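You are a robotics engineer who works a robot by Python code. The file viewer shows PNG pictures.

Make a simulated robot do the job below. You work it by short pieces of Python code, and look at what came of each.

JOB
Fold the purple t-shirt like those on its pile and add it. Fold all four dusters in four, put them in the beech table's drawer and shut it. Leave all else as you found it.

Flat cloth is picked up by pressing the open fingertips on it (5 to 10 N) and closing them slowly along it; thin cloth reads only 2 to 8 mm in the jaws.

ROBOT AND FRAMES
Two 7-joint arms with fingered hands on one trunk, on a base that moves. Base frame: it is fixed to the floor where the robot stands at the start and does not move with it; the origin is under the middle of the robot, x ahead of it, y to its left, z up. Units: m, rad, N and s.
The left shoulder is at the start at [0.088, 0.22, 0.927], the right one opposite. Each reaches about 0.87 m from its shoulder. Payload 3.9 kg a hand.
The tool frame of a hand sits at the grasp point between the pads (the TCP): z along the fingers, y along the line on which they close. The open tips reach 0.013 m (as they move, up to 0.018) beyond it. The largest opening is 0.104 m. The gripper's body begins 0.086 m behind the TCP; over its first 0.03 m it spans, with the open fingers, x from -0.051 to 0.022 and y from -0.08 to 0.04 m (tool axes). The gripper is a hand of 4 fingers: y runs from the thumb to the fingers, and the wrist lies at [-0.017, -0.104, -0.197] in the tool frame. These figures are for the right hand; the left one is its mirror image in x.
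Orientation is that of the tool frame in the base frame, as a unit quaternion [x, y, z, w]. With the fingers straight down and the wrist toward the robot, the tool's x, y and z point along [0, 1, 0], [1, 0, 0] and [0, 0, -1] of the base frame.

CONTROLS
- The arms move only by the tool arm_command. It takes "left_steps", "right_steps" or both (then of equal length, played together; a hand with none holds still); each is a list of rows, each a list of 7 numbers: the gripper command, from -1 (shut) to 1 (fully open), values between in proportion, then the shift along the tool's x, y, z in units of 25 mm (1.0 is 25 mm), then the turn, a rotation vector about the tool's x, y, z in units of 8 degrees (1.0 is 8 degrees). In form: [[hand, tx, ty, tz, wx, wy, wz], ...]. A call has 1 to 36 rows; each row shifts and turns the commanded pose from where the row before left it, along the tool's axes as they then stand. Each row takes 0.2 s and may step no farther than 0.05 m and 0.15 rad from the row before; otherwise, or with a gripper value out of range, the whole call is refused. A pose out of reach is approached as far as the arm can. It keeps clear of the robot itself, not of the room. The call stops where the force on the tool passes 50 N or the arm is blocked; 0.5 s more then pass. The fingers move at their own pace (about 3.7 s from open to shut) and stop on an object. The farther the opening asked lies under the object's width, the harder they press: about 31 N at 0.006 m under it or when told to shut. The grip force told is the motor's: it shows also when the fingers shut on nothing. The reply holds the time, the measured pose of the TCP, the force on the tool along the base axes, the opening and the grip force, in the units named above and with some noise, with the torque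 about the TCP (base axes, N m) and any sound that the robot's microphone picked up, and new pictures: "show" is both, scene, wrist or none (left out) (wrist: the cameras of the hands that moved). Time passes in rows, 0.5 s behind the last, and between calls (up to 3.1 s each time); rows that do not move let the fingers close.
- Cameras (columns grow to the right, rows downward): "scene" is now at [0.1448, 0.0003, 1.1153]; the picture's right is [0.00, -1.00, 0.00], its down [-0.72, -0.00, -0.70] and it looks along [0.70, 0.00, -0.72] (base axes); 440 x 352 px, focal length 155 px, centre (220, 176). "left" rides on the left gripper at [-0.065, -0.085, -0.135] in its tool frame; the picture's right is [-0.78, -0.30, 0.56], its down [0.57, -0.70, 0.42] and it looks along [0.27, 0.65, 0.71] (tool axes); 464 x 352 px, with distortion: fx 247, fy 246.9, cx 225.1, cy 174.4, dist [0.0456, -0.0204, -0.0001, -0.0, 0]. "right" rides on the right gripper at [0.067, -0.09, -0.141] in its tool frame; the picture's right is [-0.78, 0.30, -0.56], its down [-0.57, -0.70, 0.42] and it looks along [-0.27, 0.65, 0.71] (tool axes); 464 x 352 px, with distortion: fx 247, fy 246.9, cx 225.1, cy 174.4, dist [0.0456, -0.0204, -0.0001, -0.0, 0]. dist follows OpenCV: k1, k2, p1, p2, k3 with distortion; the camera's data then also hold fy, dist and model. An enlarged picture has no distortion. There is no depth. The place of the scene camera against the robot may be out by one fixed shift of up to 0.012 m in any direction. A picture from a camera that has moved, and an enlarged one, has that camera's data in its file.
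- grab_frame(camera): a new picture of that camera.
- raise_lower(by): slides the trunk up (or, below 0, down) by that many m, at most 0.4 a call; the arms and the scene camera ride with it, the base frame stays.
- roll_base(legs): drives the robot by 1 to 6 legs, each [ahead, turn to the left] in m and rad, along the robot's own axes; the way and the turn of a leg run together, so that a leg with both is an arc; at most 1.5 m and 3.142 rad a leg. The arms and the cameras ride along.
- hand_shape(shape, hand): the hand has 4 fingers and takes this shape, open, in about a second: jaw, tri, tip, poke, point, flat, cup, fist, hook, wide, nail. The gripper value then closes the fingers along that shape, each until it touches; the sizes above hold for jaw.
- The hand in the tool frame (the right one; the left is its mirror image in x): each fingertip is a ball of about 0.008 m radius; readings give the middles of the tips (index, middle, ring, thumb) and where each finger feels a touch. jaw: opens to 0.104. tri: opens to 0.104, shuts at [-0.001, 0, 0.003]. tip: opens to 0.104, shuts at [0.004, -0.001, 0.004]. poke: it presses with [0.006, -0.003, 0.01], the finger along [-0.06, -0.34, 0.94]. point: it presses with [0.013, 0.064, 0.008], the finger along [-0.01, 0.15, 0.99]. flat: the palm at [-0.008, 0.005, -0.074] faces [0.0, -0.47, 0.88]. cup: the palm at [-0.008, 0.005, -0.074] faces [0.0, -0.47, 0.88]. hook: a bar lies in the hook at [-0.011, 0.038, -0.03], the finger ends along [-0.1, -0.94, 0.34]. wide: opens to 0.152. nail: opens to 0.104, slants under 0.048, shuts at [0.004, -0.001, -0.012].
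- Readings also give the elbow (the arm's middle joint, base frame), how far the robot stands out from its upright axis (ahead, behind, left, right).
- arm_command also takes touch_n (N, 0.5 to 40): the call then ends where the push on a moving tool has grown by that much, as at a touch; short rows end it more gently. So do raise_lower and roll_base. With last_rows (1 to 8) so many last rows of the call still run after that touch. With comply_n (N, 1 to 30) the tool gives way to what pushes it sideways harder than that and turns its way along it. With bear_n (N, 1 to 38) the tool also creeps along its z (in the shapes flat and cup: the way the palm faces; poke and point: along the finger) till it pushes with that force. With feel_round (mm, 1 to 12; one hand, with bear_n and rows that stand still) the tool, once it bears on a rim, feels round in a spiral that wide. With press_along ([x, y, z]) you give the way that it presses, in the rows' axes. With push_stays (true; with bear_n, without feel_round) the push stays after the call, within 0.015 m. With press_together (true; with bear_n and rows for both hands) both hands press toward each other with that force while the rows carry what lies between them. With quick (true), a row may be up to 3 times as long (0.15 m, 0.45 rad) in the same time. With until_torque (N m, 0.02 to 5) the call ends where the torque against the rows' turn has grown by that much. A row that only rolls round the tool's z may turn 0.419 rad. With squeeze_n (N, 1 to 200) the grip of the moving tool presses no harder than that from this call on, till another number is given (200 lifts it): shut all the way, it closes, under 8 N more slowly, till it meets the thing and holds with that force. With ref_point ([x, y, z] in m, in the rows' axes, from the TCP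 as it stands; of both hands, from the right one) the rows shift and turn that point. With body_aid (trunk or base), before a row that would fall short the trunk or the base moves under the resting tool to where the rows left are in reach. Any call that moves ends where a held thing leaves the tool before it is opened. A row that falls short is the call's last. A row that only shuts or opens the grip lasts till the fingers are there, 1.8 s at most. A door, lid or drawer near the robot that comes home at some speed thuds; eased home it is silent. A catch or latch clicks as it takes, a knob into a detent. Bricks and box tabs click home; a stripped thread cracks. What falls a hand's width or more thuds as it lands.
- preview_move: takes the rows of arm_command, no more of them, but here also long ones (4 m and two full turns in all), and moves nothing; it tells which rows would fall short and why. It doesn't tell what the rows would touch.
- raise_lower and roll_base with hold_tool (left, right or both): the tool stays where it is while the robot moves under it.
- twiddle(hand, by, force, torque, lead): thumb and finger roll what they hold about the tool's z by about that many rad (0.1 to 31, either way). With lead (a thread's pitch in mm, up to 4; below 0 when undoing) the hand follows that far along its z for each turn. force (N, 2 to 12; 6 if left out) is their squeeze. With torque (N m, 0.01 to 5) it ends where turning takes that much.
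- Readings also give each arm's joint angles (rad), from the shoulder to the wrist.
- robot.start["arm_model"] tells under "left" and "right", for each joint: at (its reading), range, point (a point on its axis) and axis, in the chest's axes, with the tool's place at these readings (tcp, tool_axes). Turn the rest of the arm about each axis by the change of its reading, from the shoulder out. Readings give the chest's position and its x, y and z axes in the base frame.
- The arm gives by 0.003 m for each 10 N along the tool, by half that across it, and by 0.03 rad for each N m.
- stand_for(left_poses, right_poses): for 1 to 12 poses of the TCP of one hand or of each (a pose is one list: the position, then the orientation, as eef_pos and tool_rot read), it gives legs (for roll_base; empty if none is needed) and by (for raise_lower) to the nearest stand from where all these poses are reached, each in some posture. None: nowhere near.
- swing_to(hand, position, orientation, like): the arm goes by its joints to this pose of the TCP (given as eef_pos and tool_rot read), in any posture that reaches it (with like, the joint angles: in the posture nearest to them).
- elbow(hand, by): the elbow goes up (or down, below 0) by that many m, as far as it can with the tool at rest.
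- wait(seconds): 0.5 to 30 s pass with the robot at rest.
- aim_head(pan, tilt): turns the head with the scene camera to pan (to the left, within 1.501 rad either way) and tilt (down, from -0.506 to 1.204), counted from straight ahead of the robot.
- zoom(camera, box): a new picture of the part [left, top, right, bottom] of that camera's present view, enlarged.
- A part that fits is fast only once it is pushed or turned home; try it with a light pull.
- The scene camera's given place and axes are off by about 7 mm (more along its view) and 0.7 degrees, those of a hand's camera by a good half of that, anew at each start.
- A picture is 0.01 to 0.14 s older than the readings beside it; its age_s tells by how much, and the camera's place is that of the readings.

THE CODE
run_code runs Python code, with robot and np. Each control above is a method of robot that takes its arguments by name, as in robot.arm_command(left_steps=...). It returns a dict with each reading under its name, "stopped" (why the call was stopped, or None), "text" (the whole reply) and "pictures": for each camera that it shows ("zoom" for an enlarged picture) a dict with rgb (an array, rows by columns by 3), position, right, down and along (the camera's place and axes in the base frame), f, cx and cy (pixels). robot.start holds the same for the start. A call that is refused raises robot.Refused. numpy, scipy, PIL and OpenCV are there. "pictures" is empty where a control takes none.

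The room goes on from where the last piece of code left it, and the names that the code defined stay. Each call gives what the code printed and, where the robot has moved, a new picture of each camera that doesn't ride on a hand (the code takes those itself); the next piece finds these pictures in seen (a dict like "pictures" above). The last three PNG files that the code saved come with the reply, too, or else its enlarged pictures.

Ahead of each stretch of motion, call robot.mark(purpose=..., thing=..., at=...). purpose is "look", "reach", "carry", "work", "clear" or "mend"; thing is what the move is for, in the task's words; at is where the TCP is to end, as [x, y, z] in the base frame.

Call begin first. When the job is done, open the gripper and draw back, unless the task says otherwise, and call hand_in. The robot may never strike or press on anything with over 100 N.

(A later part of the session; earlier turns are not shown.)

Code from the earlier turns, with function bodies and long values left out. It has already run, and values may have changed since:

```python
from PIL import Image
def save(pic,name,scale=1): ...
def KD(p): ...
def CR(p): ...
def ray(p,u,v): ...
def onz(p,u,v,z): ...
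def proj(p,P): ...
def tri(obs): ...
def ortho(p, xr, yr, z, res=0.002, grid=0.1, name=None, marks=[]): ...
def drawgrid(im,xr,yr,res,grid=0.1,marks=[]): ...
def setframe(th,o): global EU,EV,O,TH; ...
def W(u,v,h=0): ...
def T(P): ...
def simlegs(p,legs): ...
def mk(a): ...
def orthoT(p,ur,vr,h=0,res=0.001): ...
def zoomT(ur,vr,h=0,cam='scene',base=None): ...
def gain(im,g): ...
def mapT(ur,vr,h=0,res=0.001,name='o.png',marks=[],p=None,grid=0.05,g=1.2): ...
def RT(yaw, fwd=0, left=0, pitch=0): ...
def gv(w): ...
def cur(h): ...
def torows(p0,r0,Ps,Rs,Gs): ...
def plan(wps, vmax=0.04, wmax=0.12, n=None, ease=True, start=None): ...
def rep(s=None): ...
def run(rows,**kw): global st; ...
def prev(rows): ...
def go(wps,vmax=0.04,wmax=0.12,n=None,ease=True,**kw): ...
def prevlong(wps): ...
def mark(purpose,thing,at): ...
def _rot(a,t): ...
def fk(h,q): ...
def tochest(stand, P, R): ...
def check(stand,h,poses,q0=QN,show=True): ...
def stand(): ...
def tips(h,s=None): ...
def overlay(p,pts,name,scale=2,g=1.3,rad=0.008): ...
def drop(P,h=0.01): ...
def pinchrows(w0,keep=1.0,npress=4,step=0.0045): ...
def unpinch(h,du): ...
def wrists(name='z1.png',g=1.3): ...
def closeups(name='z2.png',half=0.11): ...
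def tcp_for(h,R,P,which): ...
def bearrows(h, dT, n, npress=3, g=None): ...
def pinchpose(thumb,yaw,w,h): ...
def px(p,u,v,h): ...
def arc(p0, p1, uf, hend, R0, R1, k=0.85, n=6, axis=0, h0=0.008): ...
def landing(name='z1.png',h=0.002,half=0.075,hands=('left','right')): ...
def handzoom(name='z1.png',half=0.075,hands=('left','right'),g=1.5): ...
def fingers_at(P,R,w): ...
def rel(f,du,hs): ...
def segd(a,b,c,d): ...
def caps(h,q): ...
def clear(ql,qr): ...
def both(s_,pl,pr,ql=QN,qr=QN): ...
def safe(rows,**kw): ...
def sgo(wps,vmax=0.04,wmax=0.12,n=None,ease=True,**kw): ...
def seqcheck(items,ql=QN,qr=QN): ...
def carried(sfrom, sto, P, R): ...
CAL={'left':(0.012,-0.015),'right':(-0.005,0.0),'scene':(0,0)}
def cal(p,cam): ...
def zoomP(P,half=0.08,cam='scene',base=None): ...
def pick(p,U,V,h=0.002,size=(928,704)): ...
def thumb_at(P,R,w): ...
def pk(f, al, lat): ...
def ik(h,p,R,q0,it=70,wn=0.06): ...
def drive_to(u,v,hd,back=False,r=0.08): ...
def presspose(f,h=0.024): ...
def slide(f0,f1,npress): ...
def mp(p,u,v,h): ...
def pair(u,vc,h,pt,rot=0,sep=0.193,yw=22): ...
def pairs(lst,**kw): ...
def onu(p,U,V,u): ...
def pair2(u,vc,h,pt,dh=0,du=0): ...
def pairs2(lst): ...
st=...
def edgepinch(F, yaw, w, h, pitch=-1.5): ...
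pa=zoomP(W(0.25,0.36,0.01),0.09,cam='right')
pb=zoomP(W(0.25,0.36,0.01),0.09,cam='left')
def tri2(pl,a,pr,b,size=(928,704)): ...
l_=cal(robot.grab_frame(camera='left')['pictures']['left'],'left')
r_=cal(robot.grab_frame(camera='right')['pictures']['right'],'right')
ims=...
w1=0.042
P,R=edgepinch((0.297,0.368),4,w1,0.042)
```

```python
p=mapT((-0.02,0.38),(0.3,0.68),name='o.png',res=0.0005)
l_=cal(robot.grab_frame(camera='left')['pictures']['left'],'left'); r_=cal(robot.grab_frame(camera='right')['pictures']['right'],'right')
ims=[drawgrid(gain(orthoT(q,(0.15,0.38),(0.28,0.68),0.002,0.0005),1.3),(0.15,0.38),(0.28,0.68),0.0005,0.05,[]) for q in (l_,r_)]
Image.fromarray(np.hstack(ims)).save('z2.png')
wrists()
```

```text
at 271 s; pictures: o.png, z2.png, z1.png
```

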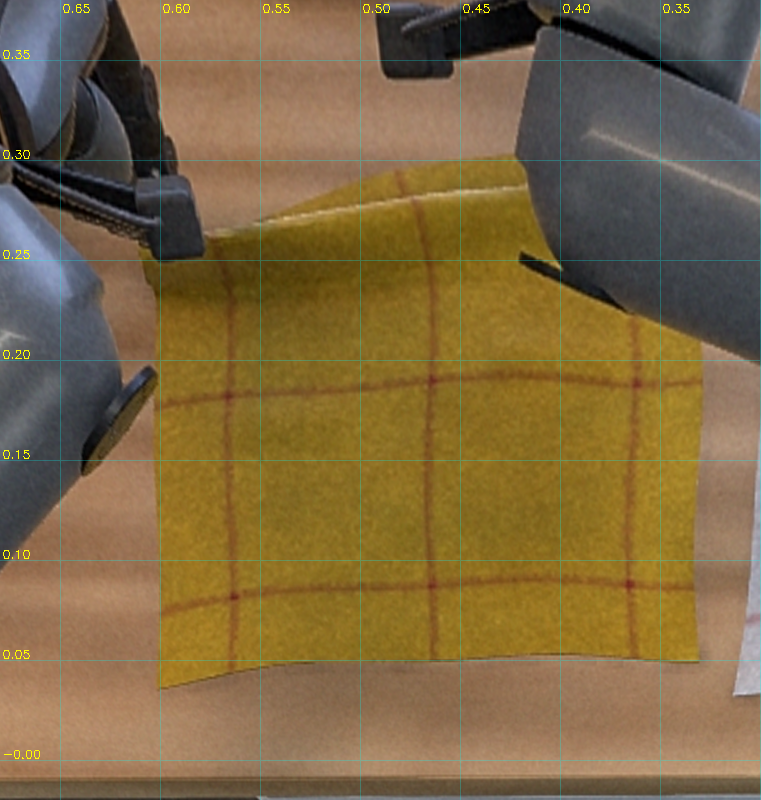

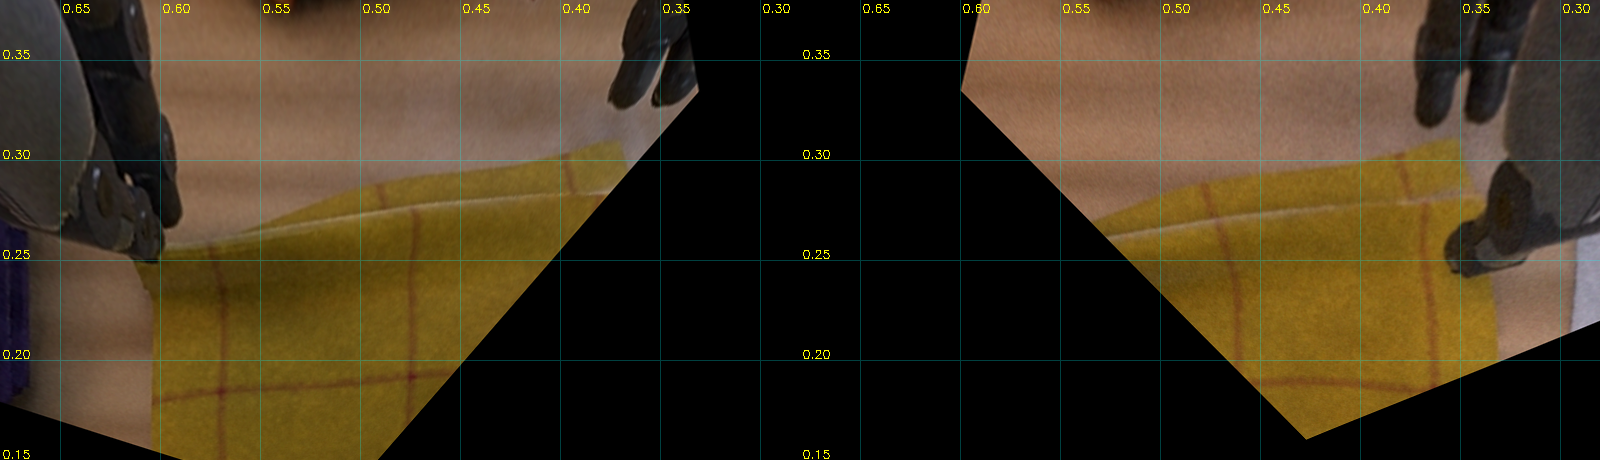

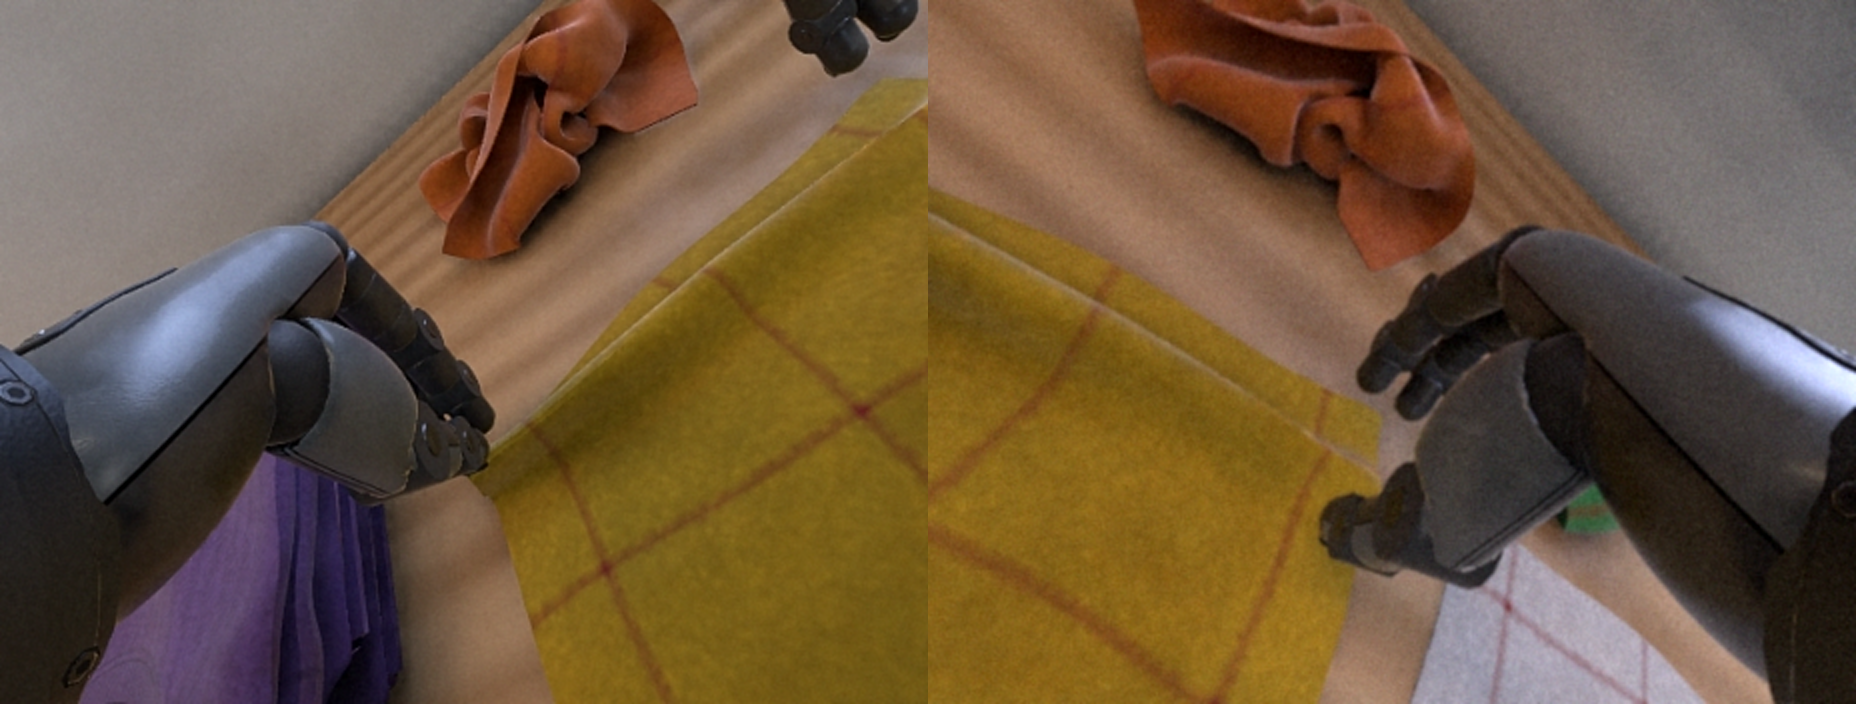

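```python
w0=0.058
R0=RT(0,pitch=-1.5)
mark('reach','yellow duster',W(0.184,0.565,0.017))
sgo({'left':[(W(0.19,0.575,0.068),RT(0,pitch=-6),gv(0.02)),(W(0.165,0.567,0.05),R0,gv(0.045)),(W(0.172,0.565,0.028),R0,gv(w0))],
     'right':[(W(0.245,0.366,0.055),RT(2,pitch=-1.5),gv(0.048)),(W(0.20,0.364,0.048),R0,gv(w0)),(W(0.186,0.363,0.028),R0,gv(w0))]},vmax=0.02)
rep()
ps=landing('z1.png')
for h in ('left','right'): print([T(x) for x in tips(h)])
```

```text
left uvh [0.172  0.5651 0.0288] F [-0.1, 0.1, 0.2] w 0.0554 gf 0.0 q [0.18, 0.78, -0.611, 1.908, 0.25, -1.068, 0.846]
right uvh [0.1859 0.3633 0.0286] F [-0.2, -0.1, 0.4] w 0.0563 gf 0.0 q [0.7, 0.405, -1.155, 1.6, 0.147, -1.293, 1.332]
stopped: None | t 273.6 | chest z 1.2327 | base [-0.3894  0.3387] 0.5
   left joints allow a turn about the tool's z of : [3.84, -0.524]
   right joints allow a turn about the tool's z of : [0.698, -2.443]
[array([0.2094, 0.5553, 0.0257]), array([0.2087, 0.576 , 0.0258]), array([0.2091, 0.5985, 0.0296]), array([0.1341, 0.5649, 0.0256])]
[array([0.2218, 0.373 , 0.0249]), array([0.2233, 0.3521, 0.0244]), array([0.2224, 0.3306, 0.0281]), array([0.1477, 0.3632, 0.0239])]
at 274 s; pictures: scene, z1.png
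```

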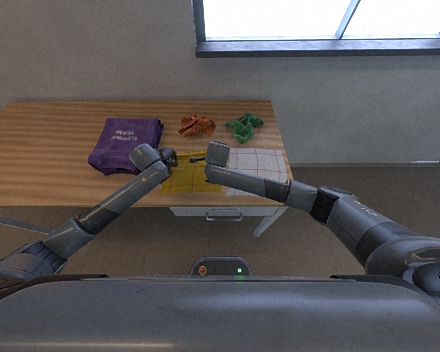

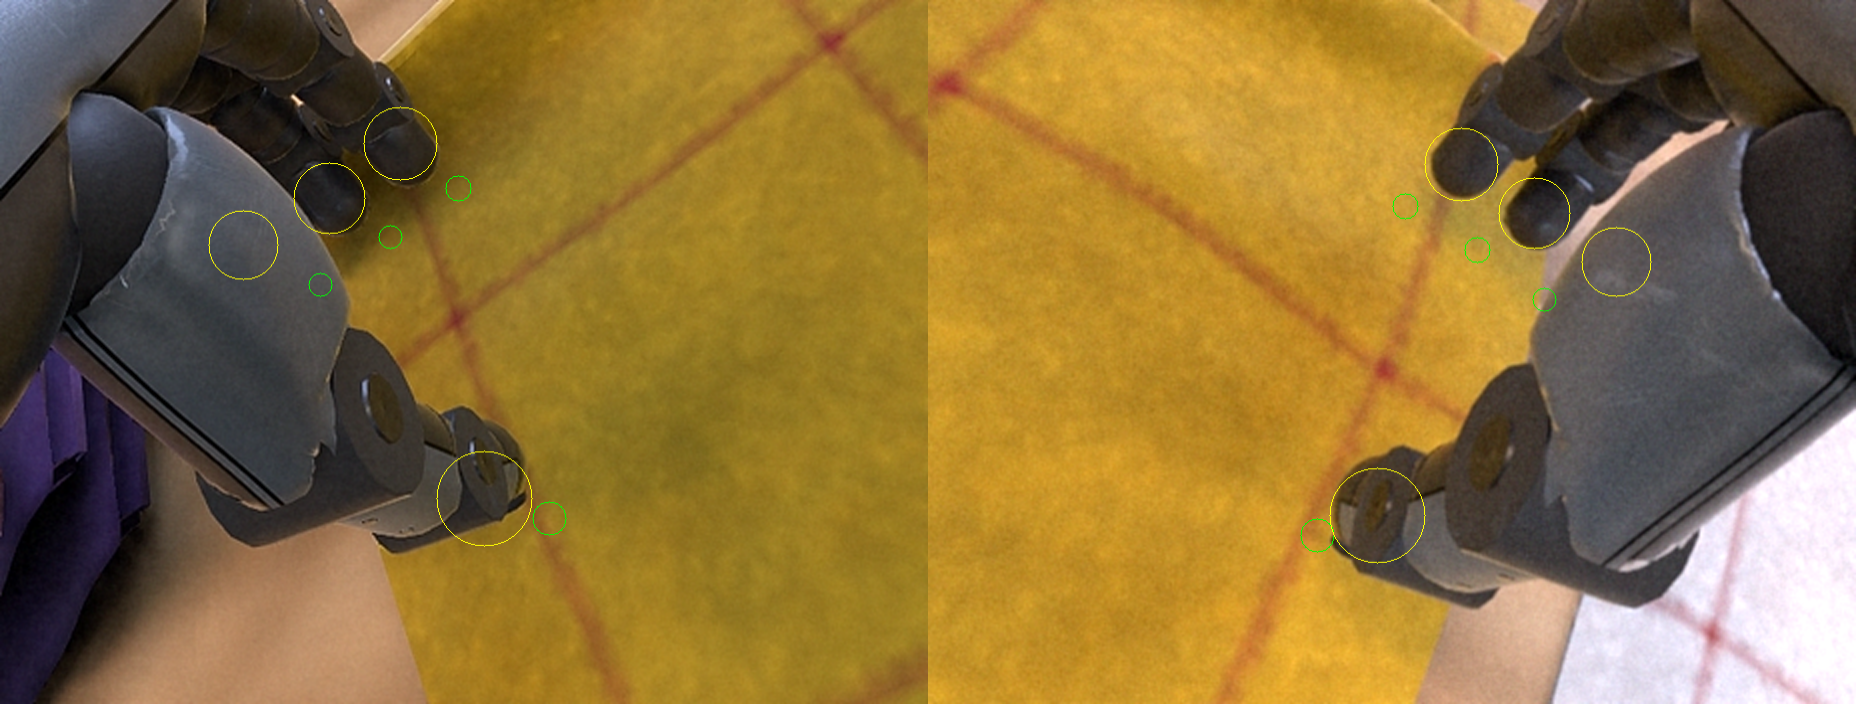

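```python
cl=pick(ps['left'],457,319); cr=pick(ps['right'],457,369); print(cl,cr)
PL=W(cl[0]+0.0008,0.565,0.0165); PR=W(cr[0]+0.0008,0.363,0.0165)
sgo({'left':[(W(cl[0]-0.001,0.565,0.022),R0,gv(w0)),(PL,R0,gv(w0))],'right':[(W(cr[0],0.363,0.022),R0,gv(w0)),(PR,R0,gv(w0))]},vmax=0.012,n=3)
rep()
pr_=pinchrows(w0,keep=0,step=0.0045,npress=3)
run({'left':pr_,'right':pr_},bear_n=7,squeeze_n=16)
rep()
ps=landing('z1.png',half=0.1)
p=mapT((-0.02,0.38),(0.3,0.68),name='o.png',res=0.0005)
```

```text
[0.1796 0.5676 0.002 ] [0.1834 0.3628 0.002 ]
left uvh [0.1803 0.5651 0.0163] F [-0.3, 0.0, 0.2] w 0.0563 gf 0.0 q [0.201, 0.756, -0.628, 1.848, 0.234, -1.042, 0.841]
right uvh [0.1848 0.3629 0.016 ] F [-0.1, -0.5, 0.3] w 0.0563 gf 0.0 q [0.688, 0.396, -1.173, 1.574, 0.119, -1.272, 1.346]
stopped: None | t 274.7 | chest z 1.2327 | base [-0.3894  0.3387] 0.5
   left joints allow a turn about the tool's z of : [3.665, -0.524]
   right joints allow a turn about the tool's z of : [0.698, -2.443]
left uvh [0.1815 0.564  0.015 ] F [0.9, -0.2, 4.0] w 0.0512 gf 0.0 q [0.206, 0.749, -0.63, 1.838, 0.237, -1.042, 0.838]
right uvh [0.1846 0.3631 0.0116] F [-0.7, -0.2, 2.6] w 0.033 gf 7.0 q [0.684, 0.389, -1.176, 1.559, 0.115, -1.262, 1.346]
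stopped: stopped in row 5 (left hand): the held thing left the tool; the commanded pose is now the measured one | t 276.4 | chest z 1.2327 | base [-0.3894  0.3387] 0.5
   right_mean force : [-0.29, -0.26, 3.76]
   left joints allow a turn about the tool's z of : [3.665, -0.524]
   left_mean force : [-0.46, 0.12, 5.29]
   right joints allow a turn about the tool's z of : [0.698, -2.443]
   stopped in row 5 (left hand) : the held thing left the tool; the commanded pose is now the measured one
at 277 s; pictures: scene, z1.png, o.png
```

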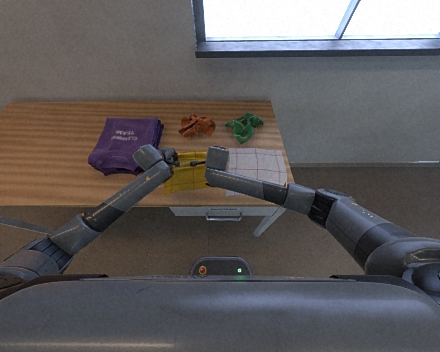

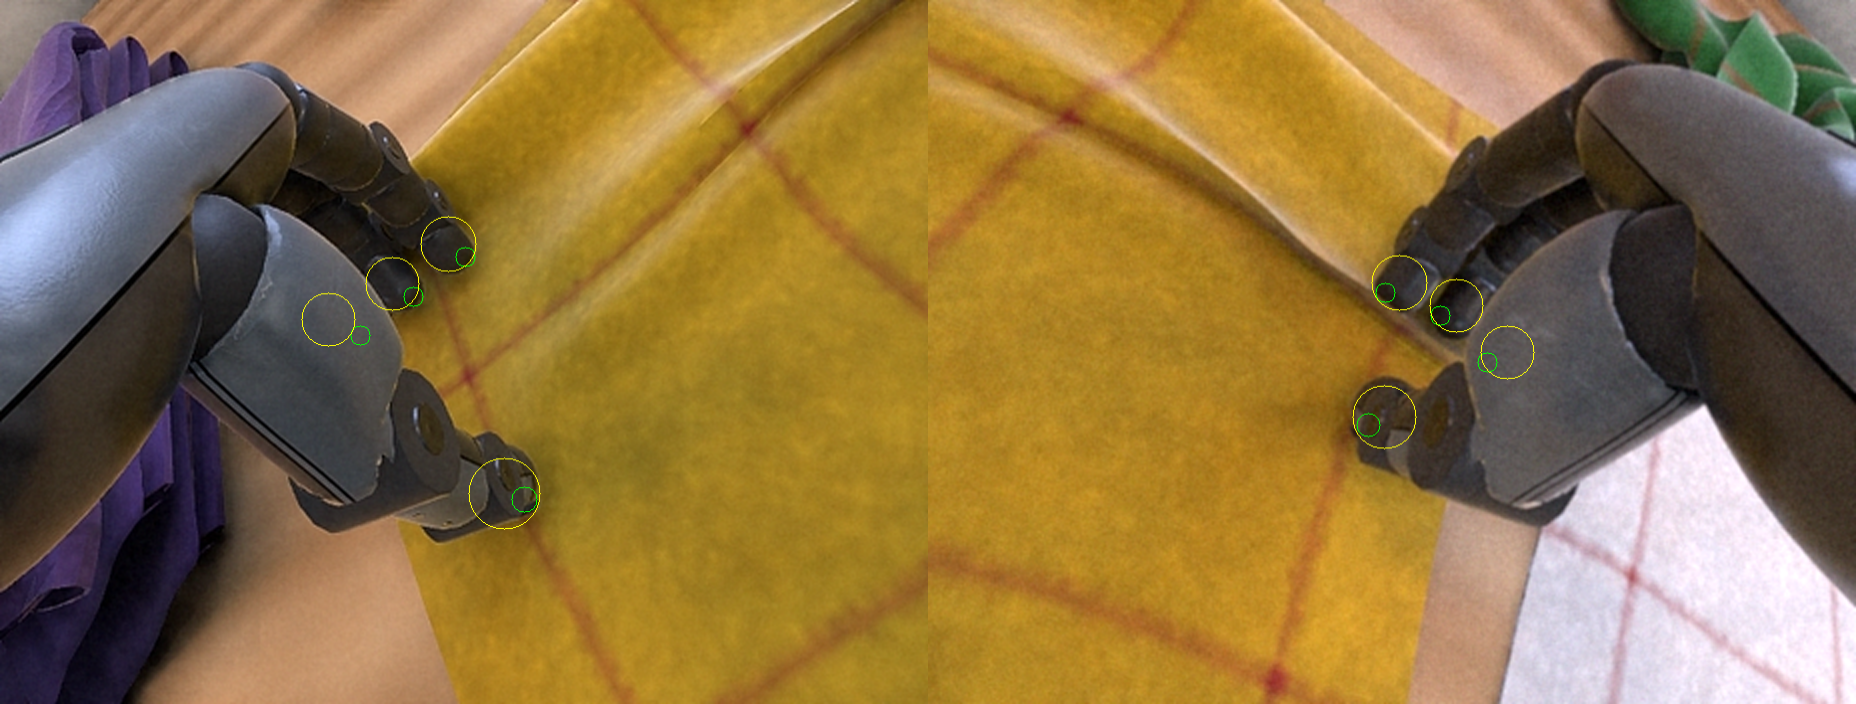

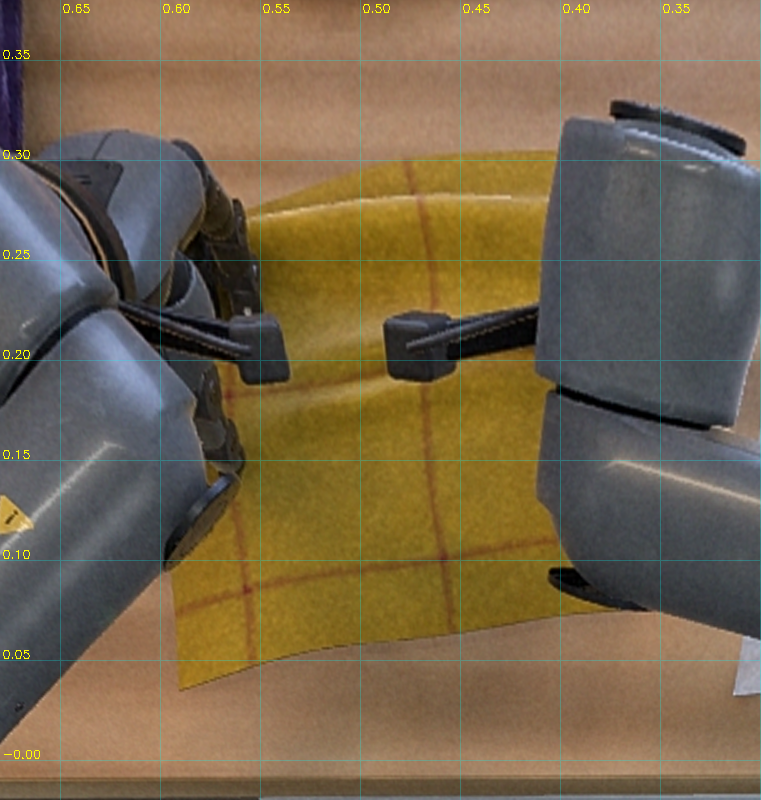

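```python
for h in ('left','right'): print([T(x) for x in tips(h)], st[h+'_fingertips'])
print(st['text'])
```

```text
[array([0.2143, 0.5541, 0.0105]), array([0.2134, 0.5746, 0.0116]), array([0.2131, 0.5963, 0.0162]), array([0.1445, 0.564 , 0.0109])] [[-0.0099, 0.0327, 0.0052], [0.0106, 0.0318, 0.0042], [0.0323, 0.0316, -0.0003], [-0.0001, -0.0371, 0.0032]]
[array([0.2049, 0.372 , 0.0093]), array([0.2099, 0.3526, 0.0098]), array([0.2053, 0.3324, 0.0111]), array([0.1666, 0.3628, 0.0099])] [[0.0089, 0.0202, 0.0029], [-0.0105, 0.0252, 0.0026], [-0.0307, 0.0207, 0.0012], [-0.0003, -0.018, 0.0012]]
time_s: 276.4
left_eef_pos: [0.7454, 0.2209, 0.818]
left_tool_rot: [0.738, 0.675, 0.01, 0.007]
left_wrist_force: [0.9, -0.2, 4.0]
left_mean force: [-0.46, 0.12, 5.29]
left_ft_torque: [0.01, 0.13, 0.0]
left_gripper_width: 0.0512
left_grasp_force: 0.0
left_shape: jaw
left_fingertips: [[-0.0099, 0.0327, 0.0052], [0.0106, 0.0318, 0.0042], [0.0323, 0.0316, -0.0003], [-0.0001, -0.0371, 0.0032]]
left_joint angles: [0.206, 0.749, -0.63, 1.838, 0.237, -1.042, 0.838]
left_elbow: [0.3449, 0.4349, 1.0199]
right_eef_pos: [0.7308, 0.0205, 0.8146]
right_tool_rot: [0.737, 0.675, 0.009, 0.012]
right_wrist_force: [-0.7, -0.2, 2.6]
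right_mean force: [-0.29, -0.26, 3.76]
right_ft_torque: [0.04, -0.04, 0.03]
right_gripper_width: 0.033
right_grasp_force: 7.0
right_shape: jaw
right_fingertips: [[0.0089, 0.0202, 0.0029], [-0.0105, 0.0252, 0.0026], [-0.0307, 0.0207, 0.0012], [-0.0003, -0.018, 0.0012]]
right_joint angles: [0.684, 0.389, -1.176, 1.559, 0.115, -1.262, 1.346]
right_elbow: [0.4079, -0.261, 1.0289]
left joints allow a turn about the tool's z of: [3.665, -0.524]
right joints allow a turn about the tool's z of: [0.698, -2.443]
trunk travel left (down, up): [-0.685, 0.255]
robot x, y, heading: [0.1569, 0.0466, -0.08]
stands out: [0.63, 0.24, 0.48, 0.35]
chest position: [0.1577, 0.046, 1.2327]
chest axes: [[0.9963, -0.0863, 0.0004], [0.0863, 0.9963, 0.0002], [-0.0004, -0.0001, 1.0]]
head pan, tilt: [0.0, 1.0]
stopped in row 5 (left hand): the held thing left the tool; the commanded pose is now the measured one
at 277 s; pictures: none, as the robot has not moved
```

```python
N=12
gl=[gv(x) for x in np.linspace(0.0512,0,N)]; gr=[gv(min(0.033,x)) for x in np.linspace(0.0512,0,N)]
mk=lambda gs:[[gs[0],0,0,0,0,0,0]]+[[g,0,0,0,0,0,0] for g in gs]+[[-1,0,0,0,0,0,0]]*2
run({'left':mk(gl),'right':mk(gr)},bear_n=7,squeeze_n=16)
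rep()
for h in ('left','right'): print([T(x) for x in tips(h)])
ps=landing('z1.png',half=0.1)
p=mapT((-0.02,0.38),(0.3,0.68),name='o.png',res=0.0005)
```

```text
left uvh [0.1817 0.5643 0.0148] F [0.2, -0.1, 1.8] w 0.0403 gf 0.0 q [0.209, 0.749, -0.63, 1.838, 0.243, -1.044, 0.836]
right uvh [0.1858 0.3634 0.0139] F [0.9, -0.3, 3.5] w 0.033 gf 0.0 q [0.688, 0.389, -1.171, 1.56, 0.12, -1.265, 1.34]
stopped: stopped in row 4 (left hand): the held thing left the tool; the commanded pose is now the measured one | t 278.6 | chest z 1.2326 | base [-0.3894  0.3387] 0.5
   right_mean force : [0.95, -0.56, 7.19]
   left joints allow a turn about the tool's z of : [3.665, -0.524]
   left_mean force : [-1.84, -0.04, 7.04]
   right joints allow a turn about the tool's z of : [0.698, -2.443]
   stopped in row 4 (left hand) : the held thing left the tool; the commanded pose is now the measured one
[array([0.2135, 0.5542, 0.0112]), array([0.2107, 0.5745, 0.0108]), array([0.2107, 0.5959, 0.0145]), array([0.1532, 0.5644, 0.0116])]
[array([0.2105, 0.3726, 0.0109]), array([0.2106, 0.3523, 0.0115]), array([0.2094, 0.3312, 0.0128]), array([0.1579, 0.3637, 0.0088])]
at 279 s; pictures: scene, z1.png, o.png
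```

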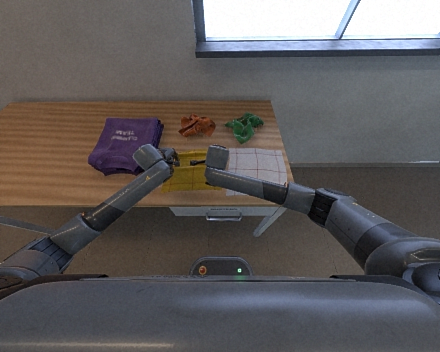

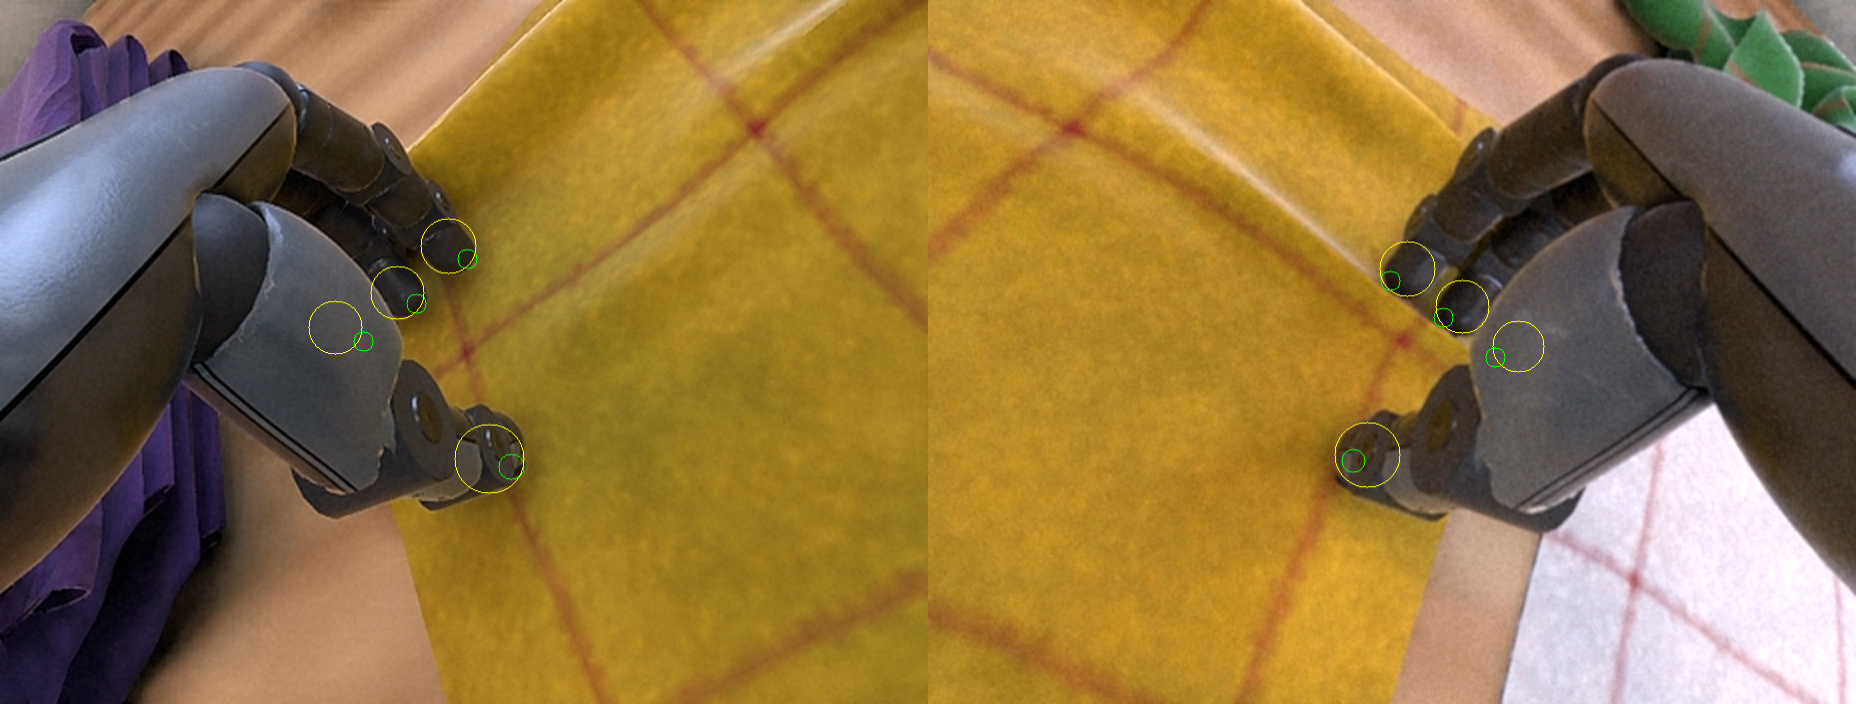

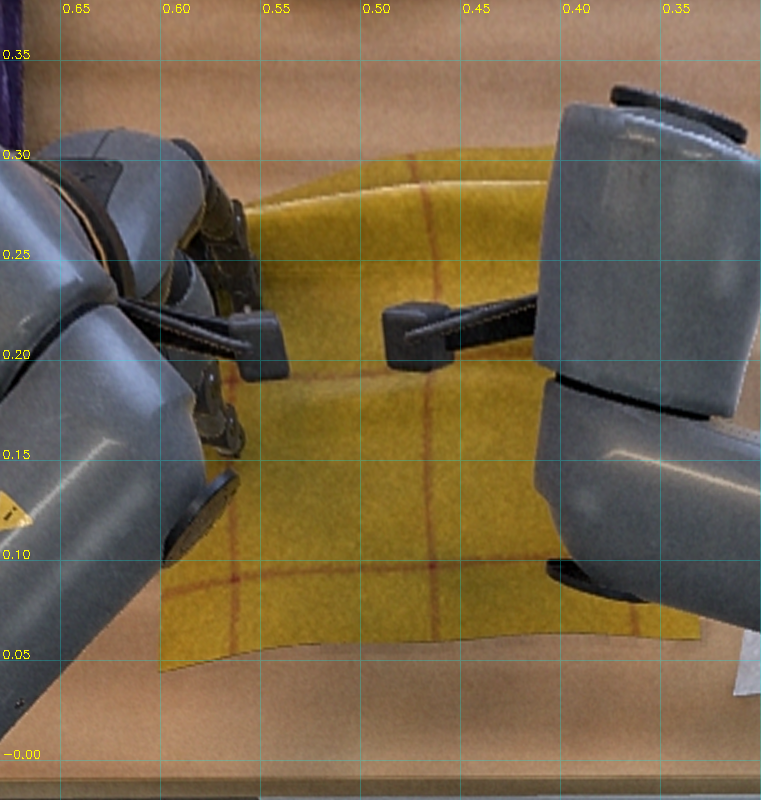

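```python
mk=lambda w:[[gv(w),0,0,0,0,0,0]]*2+[[-1,0,0,0,0,0,0]]*3
run({'left':mk(0.0403),'right':mk(0.033)},bear_n=7,squeeze_n=16)
rep()
for h in ('left','right'): print([T(x) for x in tips(h)])
ps=landing('z1.png',half=0.1)
p=mapT((-0.02,0.38),(0.3,0.68),name='o.png',res=0.0005)
```

```text
left uvh [0.1819 0.5637 0.0132] F [-0.8, -0.7, 8.0] w 0.0099 gf 16.1 q [0.208, 0.744, -0.632, 1.827, 0.232, -1.031, 0.836]
right uvh [0.185  0.3635 0.014 ] F [0.3, 0.7, 6.6] w 0.0 gf 15.4 q [0.684, 0.387, -1.171, 1.559, 0.113, -1.262, 1.342]
stopped: None | t 283.1 | chest z 1.2327 | base [-0.3894  0.3387] 0.5
   right_mean force : [-0.71, 0.25, 7.09]
   right joints allow a turn about the tool's z of : [0.698, -2.443]
   left joints allow a turn about the tool's z of : [3.665, -0.524]
   left_mean force : [0.11, -0.45, 7.04]
[array([0.1929, 0.5555, 0.0107]), array([0.1931, 0.5743, 0.0107]), array([0.1903, 0.5939, 0.0131]), array([0.1775, 0.5612, 0.0133])]
[array([0.1904, 0.3708, 0.0101]), array([0.1884, 0.3523, 0.0092]), array([0.1843, 0.3342, 0.0129]), array([0.1747, 0.3627, 0.0102])]
at 283 s; pictures: scene, z1.png, o.png
```

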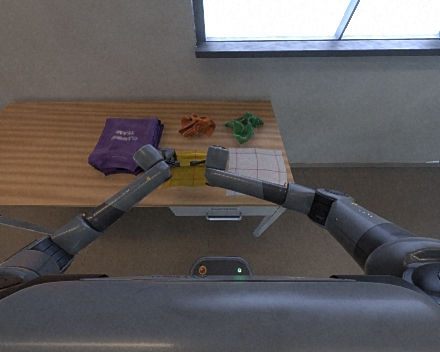

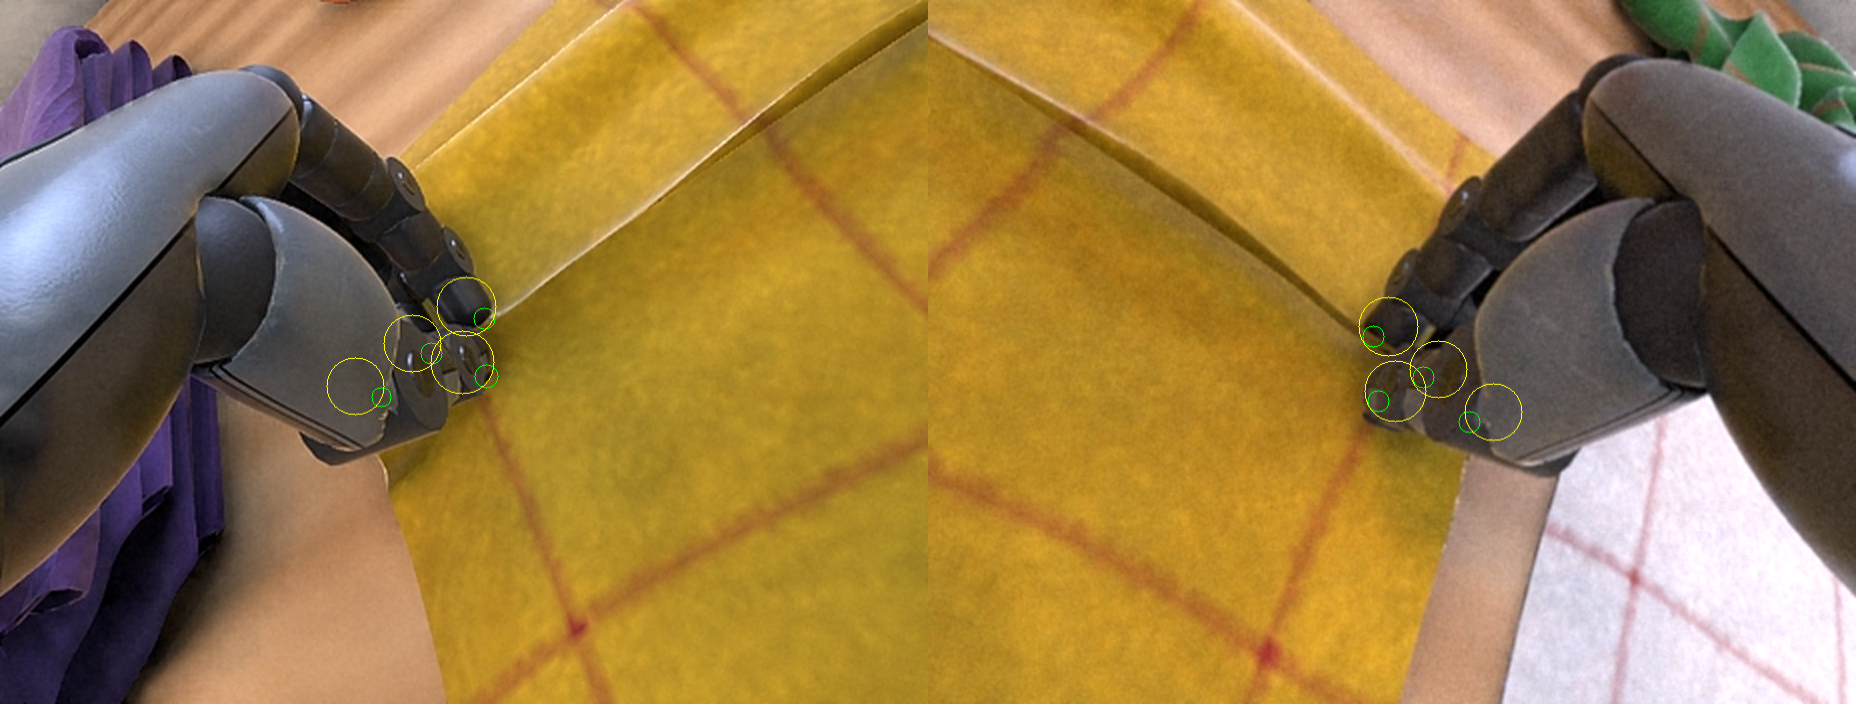

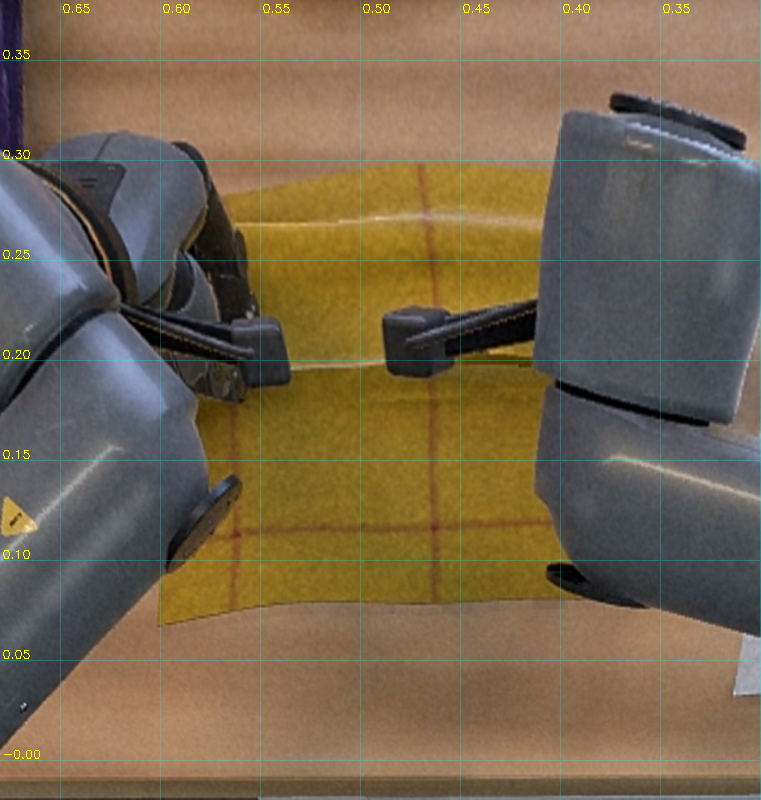

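```python
pl=T(cur('left')[0]); pr=T(cur('right')[0])
mark('work','yellow duster',W(0.045,0.564,0.024))
sgo({'left':[(W(pl[0],pl[1],0.06),R0,-1)],'right':[(W(pr[0],pr[1],0.06),R0,-1)]},vmax=0.015)
rep()
wrists()
p=mapT((-0.02,0.38),(0.3,0.68),name='o.png',res=0.0005)
```

```text
left uvh [0.1822 0.5639 0.0554] F [-0.3, -1.1, 0.0] w 0.0058 gf 16.2 q [0.229, 0.782, -0.585, 1.93, 0.3, -1.14, 0.819]
right uvh [0.186  0.3641 0.0551] F [-0.3, 1.0, 0.2] w 0.0 gf 15.5 q [0.709, 0.405, -1.114, 1.655, 0.169, -1.361, 1.293]
stopped: None | t 284.8 | chest z 1.2327 | base [-0.3894  0.3387] 0.5
   left joints allow a turn about the tool's z of : [3.84, -0.524]
   right joints allow a turn about the tool's z of : [0.698, -2.618]
at 285 s; pictures: scene, z1.png, o.png
```

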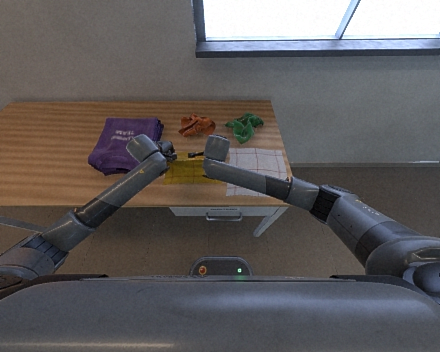

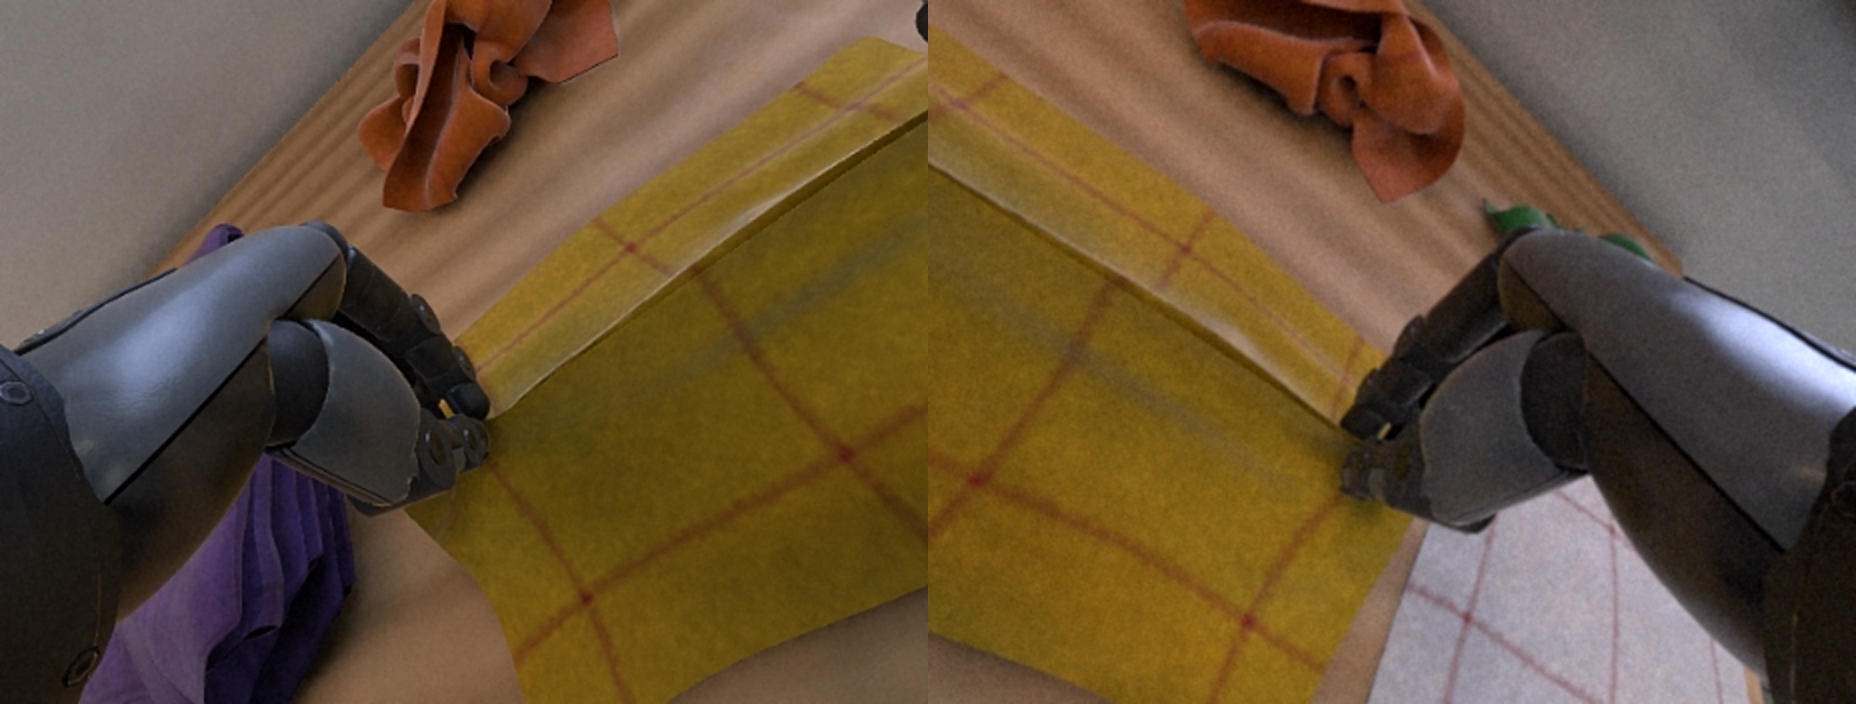

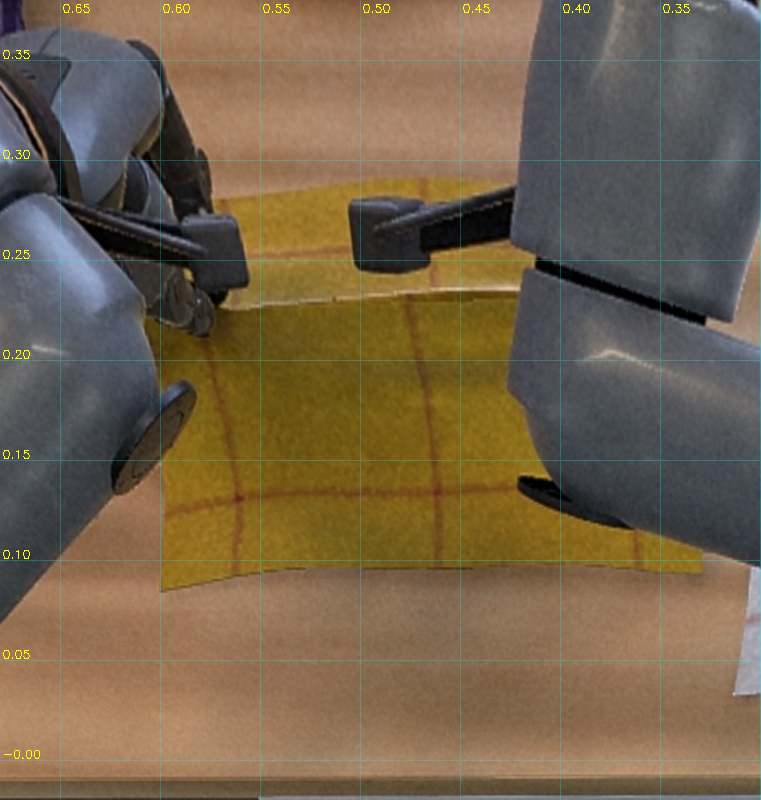

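```python
def layway(p0,d,L,hend=0.023,top=None,Rf=None,pend=-40):
    # p0: (u,v) of the hanging cloth, d: unit direction in table plane, L hanging length from TCP
    top=top or L+0.018; d=np.array(d,float); out=[]
    for s,h,f in [(0.0,top-0.012,0),(0.12*L,top,0.1),(0.38*L,0.98*L,0.35),(0.65*L,0.72*L,0.6),(0.88*L,0.45*L,0.85),(1.07*L,hend,1.0)]:
        q=np.array(p0[:2])+d*s; out.append((W(q[0],q[1],h),Rf(pend*f)))
    return out
Rf=lambda pt:RT(0,pitch=pt)
wl=layway((0.182,0.564),(-1,0),0.113,Rf=Rf); wr=layway((0.186,0.364),(-1,0),0.113,Rf=Rf)
for a in wl: print(T(a[0]))
sgo({'left':wl,'right':wr},vmax=0.022)
rep()
wrists()
p=mapT((-0.02,0.38),(0.3,0.68),name='o.png',res=0.0005)
```

```text
[0.182 0.564 0.119]
[0.1684 0.564  0.131 ]
[0.1391 0.564  0.1107]
[0.1086 0.564  0.0814]
[0.0826 0.564  0.0508]
[0.0611 0.564  0.023 ]
left uvh [0.0604 0.5643 0.0233] F [-0.2, -1.0, 0.3] w 0.0058 gf 15.4 q [-0.55, 0.543, -0.335, 1.899, -1.642, -0.33, 2.058]
right uvh [0.0648 0.3637 0.0234] F [0.1, 0.2, 0.9] w 0.0 gf 15.9 q [0.468, 0.492, -1.566, 1.703, -0.887, -1.461, 1.909]
stopped: None | t 288.4 | chest z 1.2328 | base [-0.3894  0.3387] 0.5
   left joints allow a turn about the tool's z of : [1.396, -0.698]
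   right joints allow a turn about the tool's z of : [0.873, -2.793]
at 289 s; pictures: scene, z1.png, o.png
```

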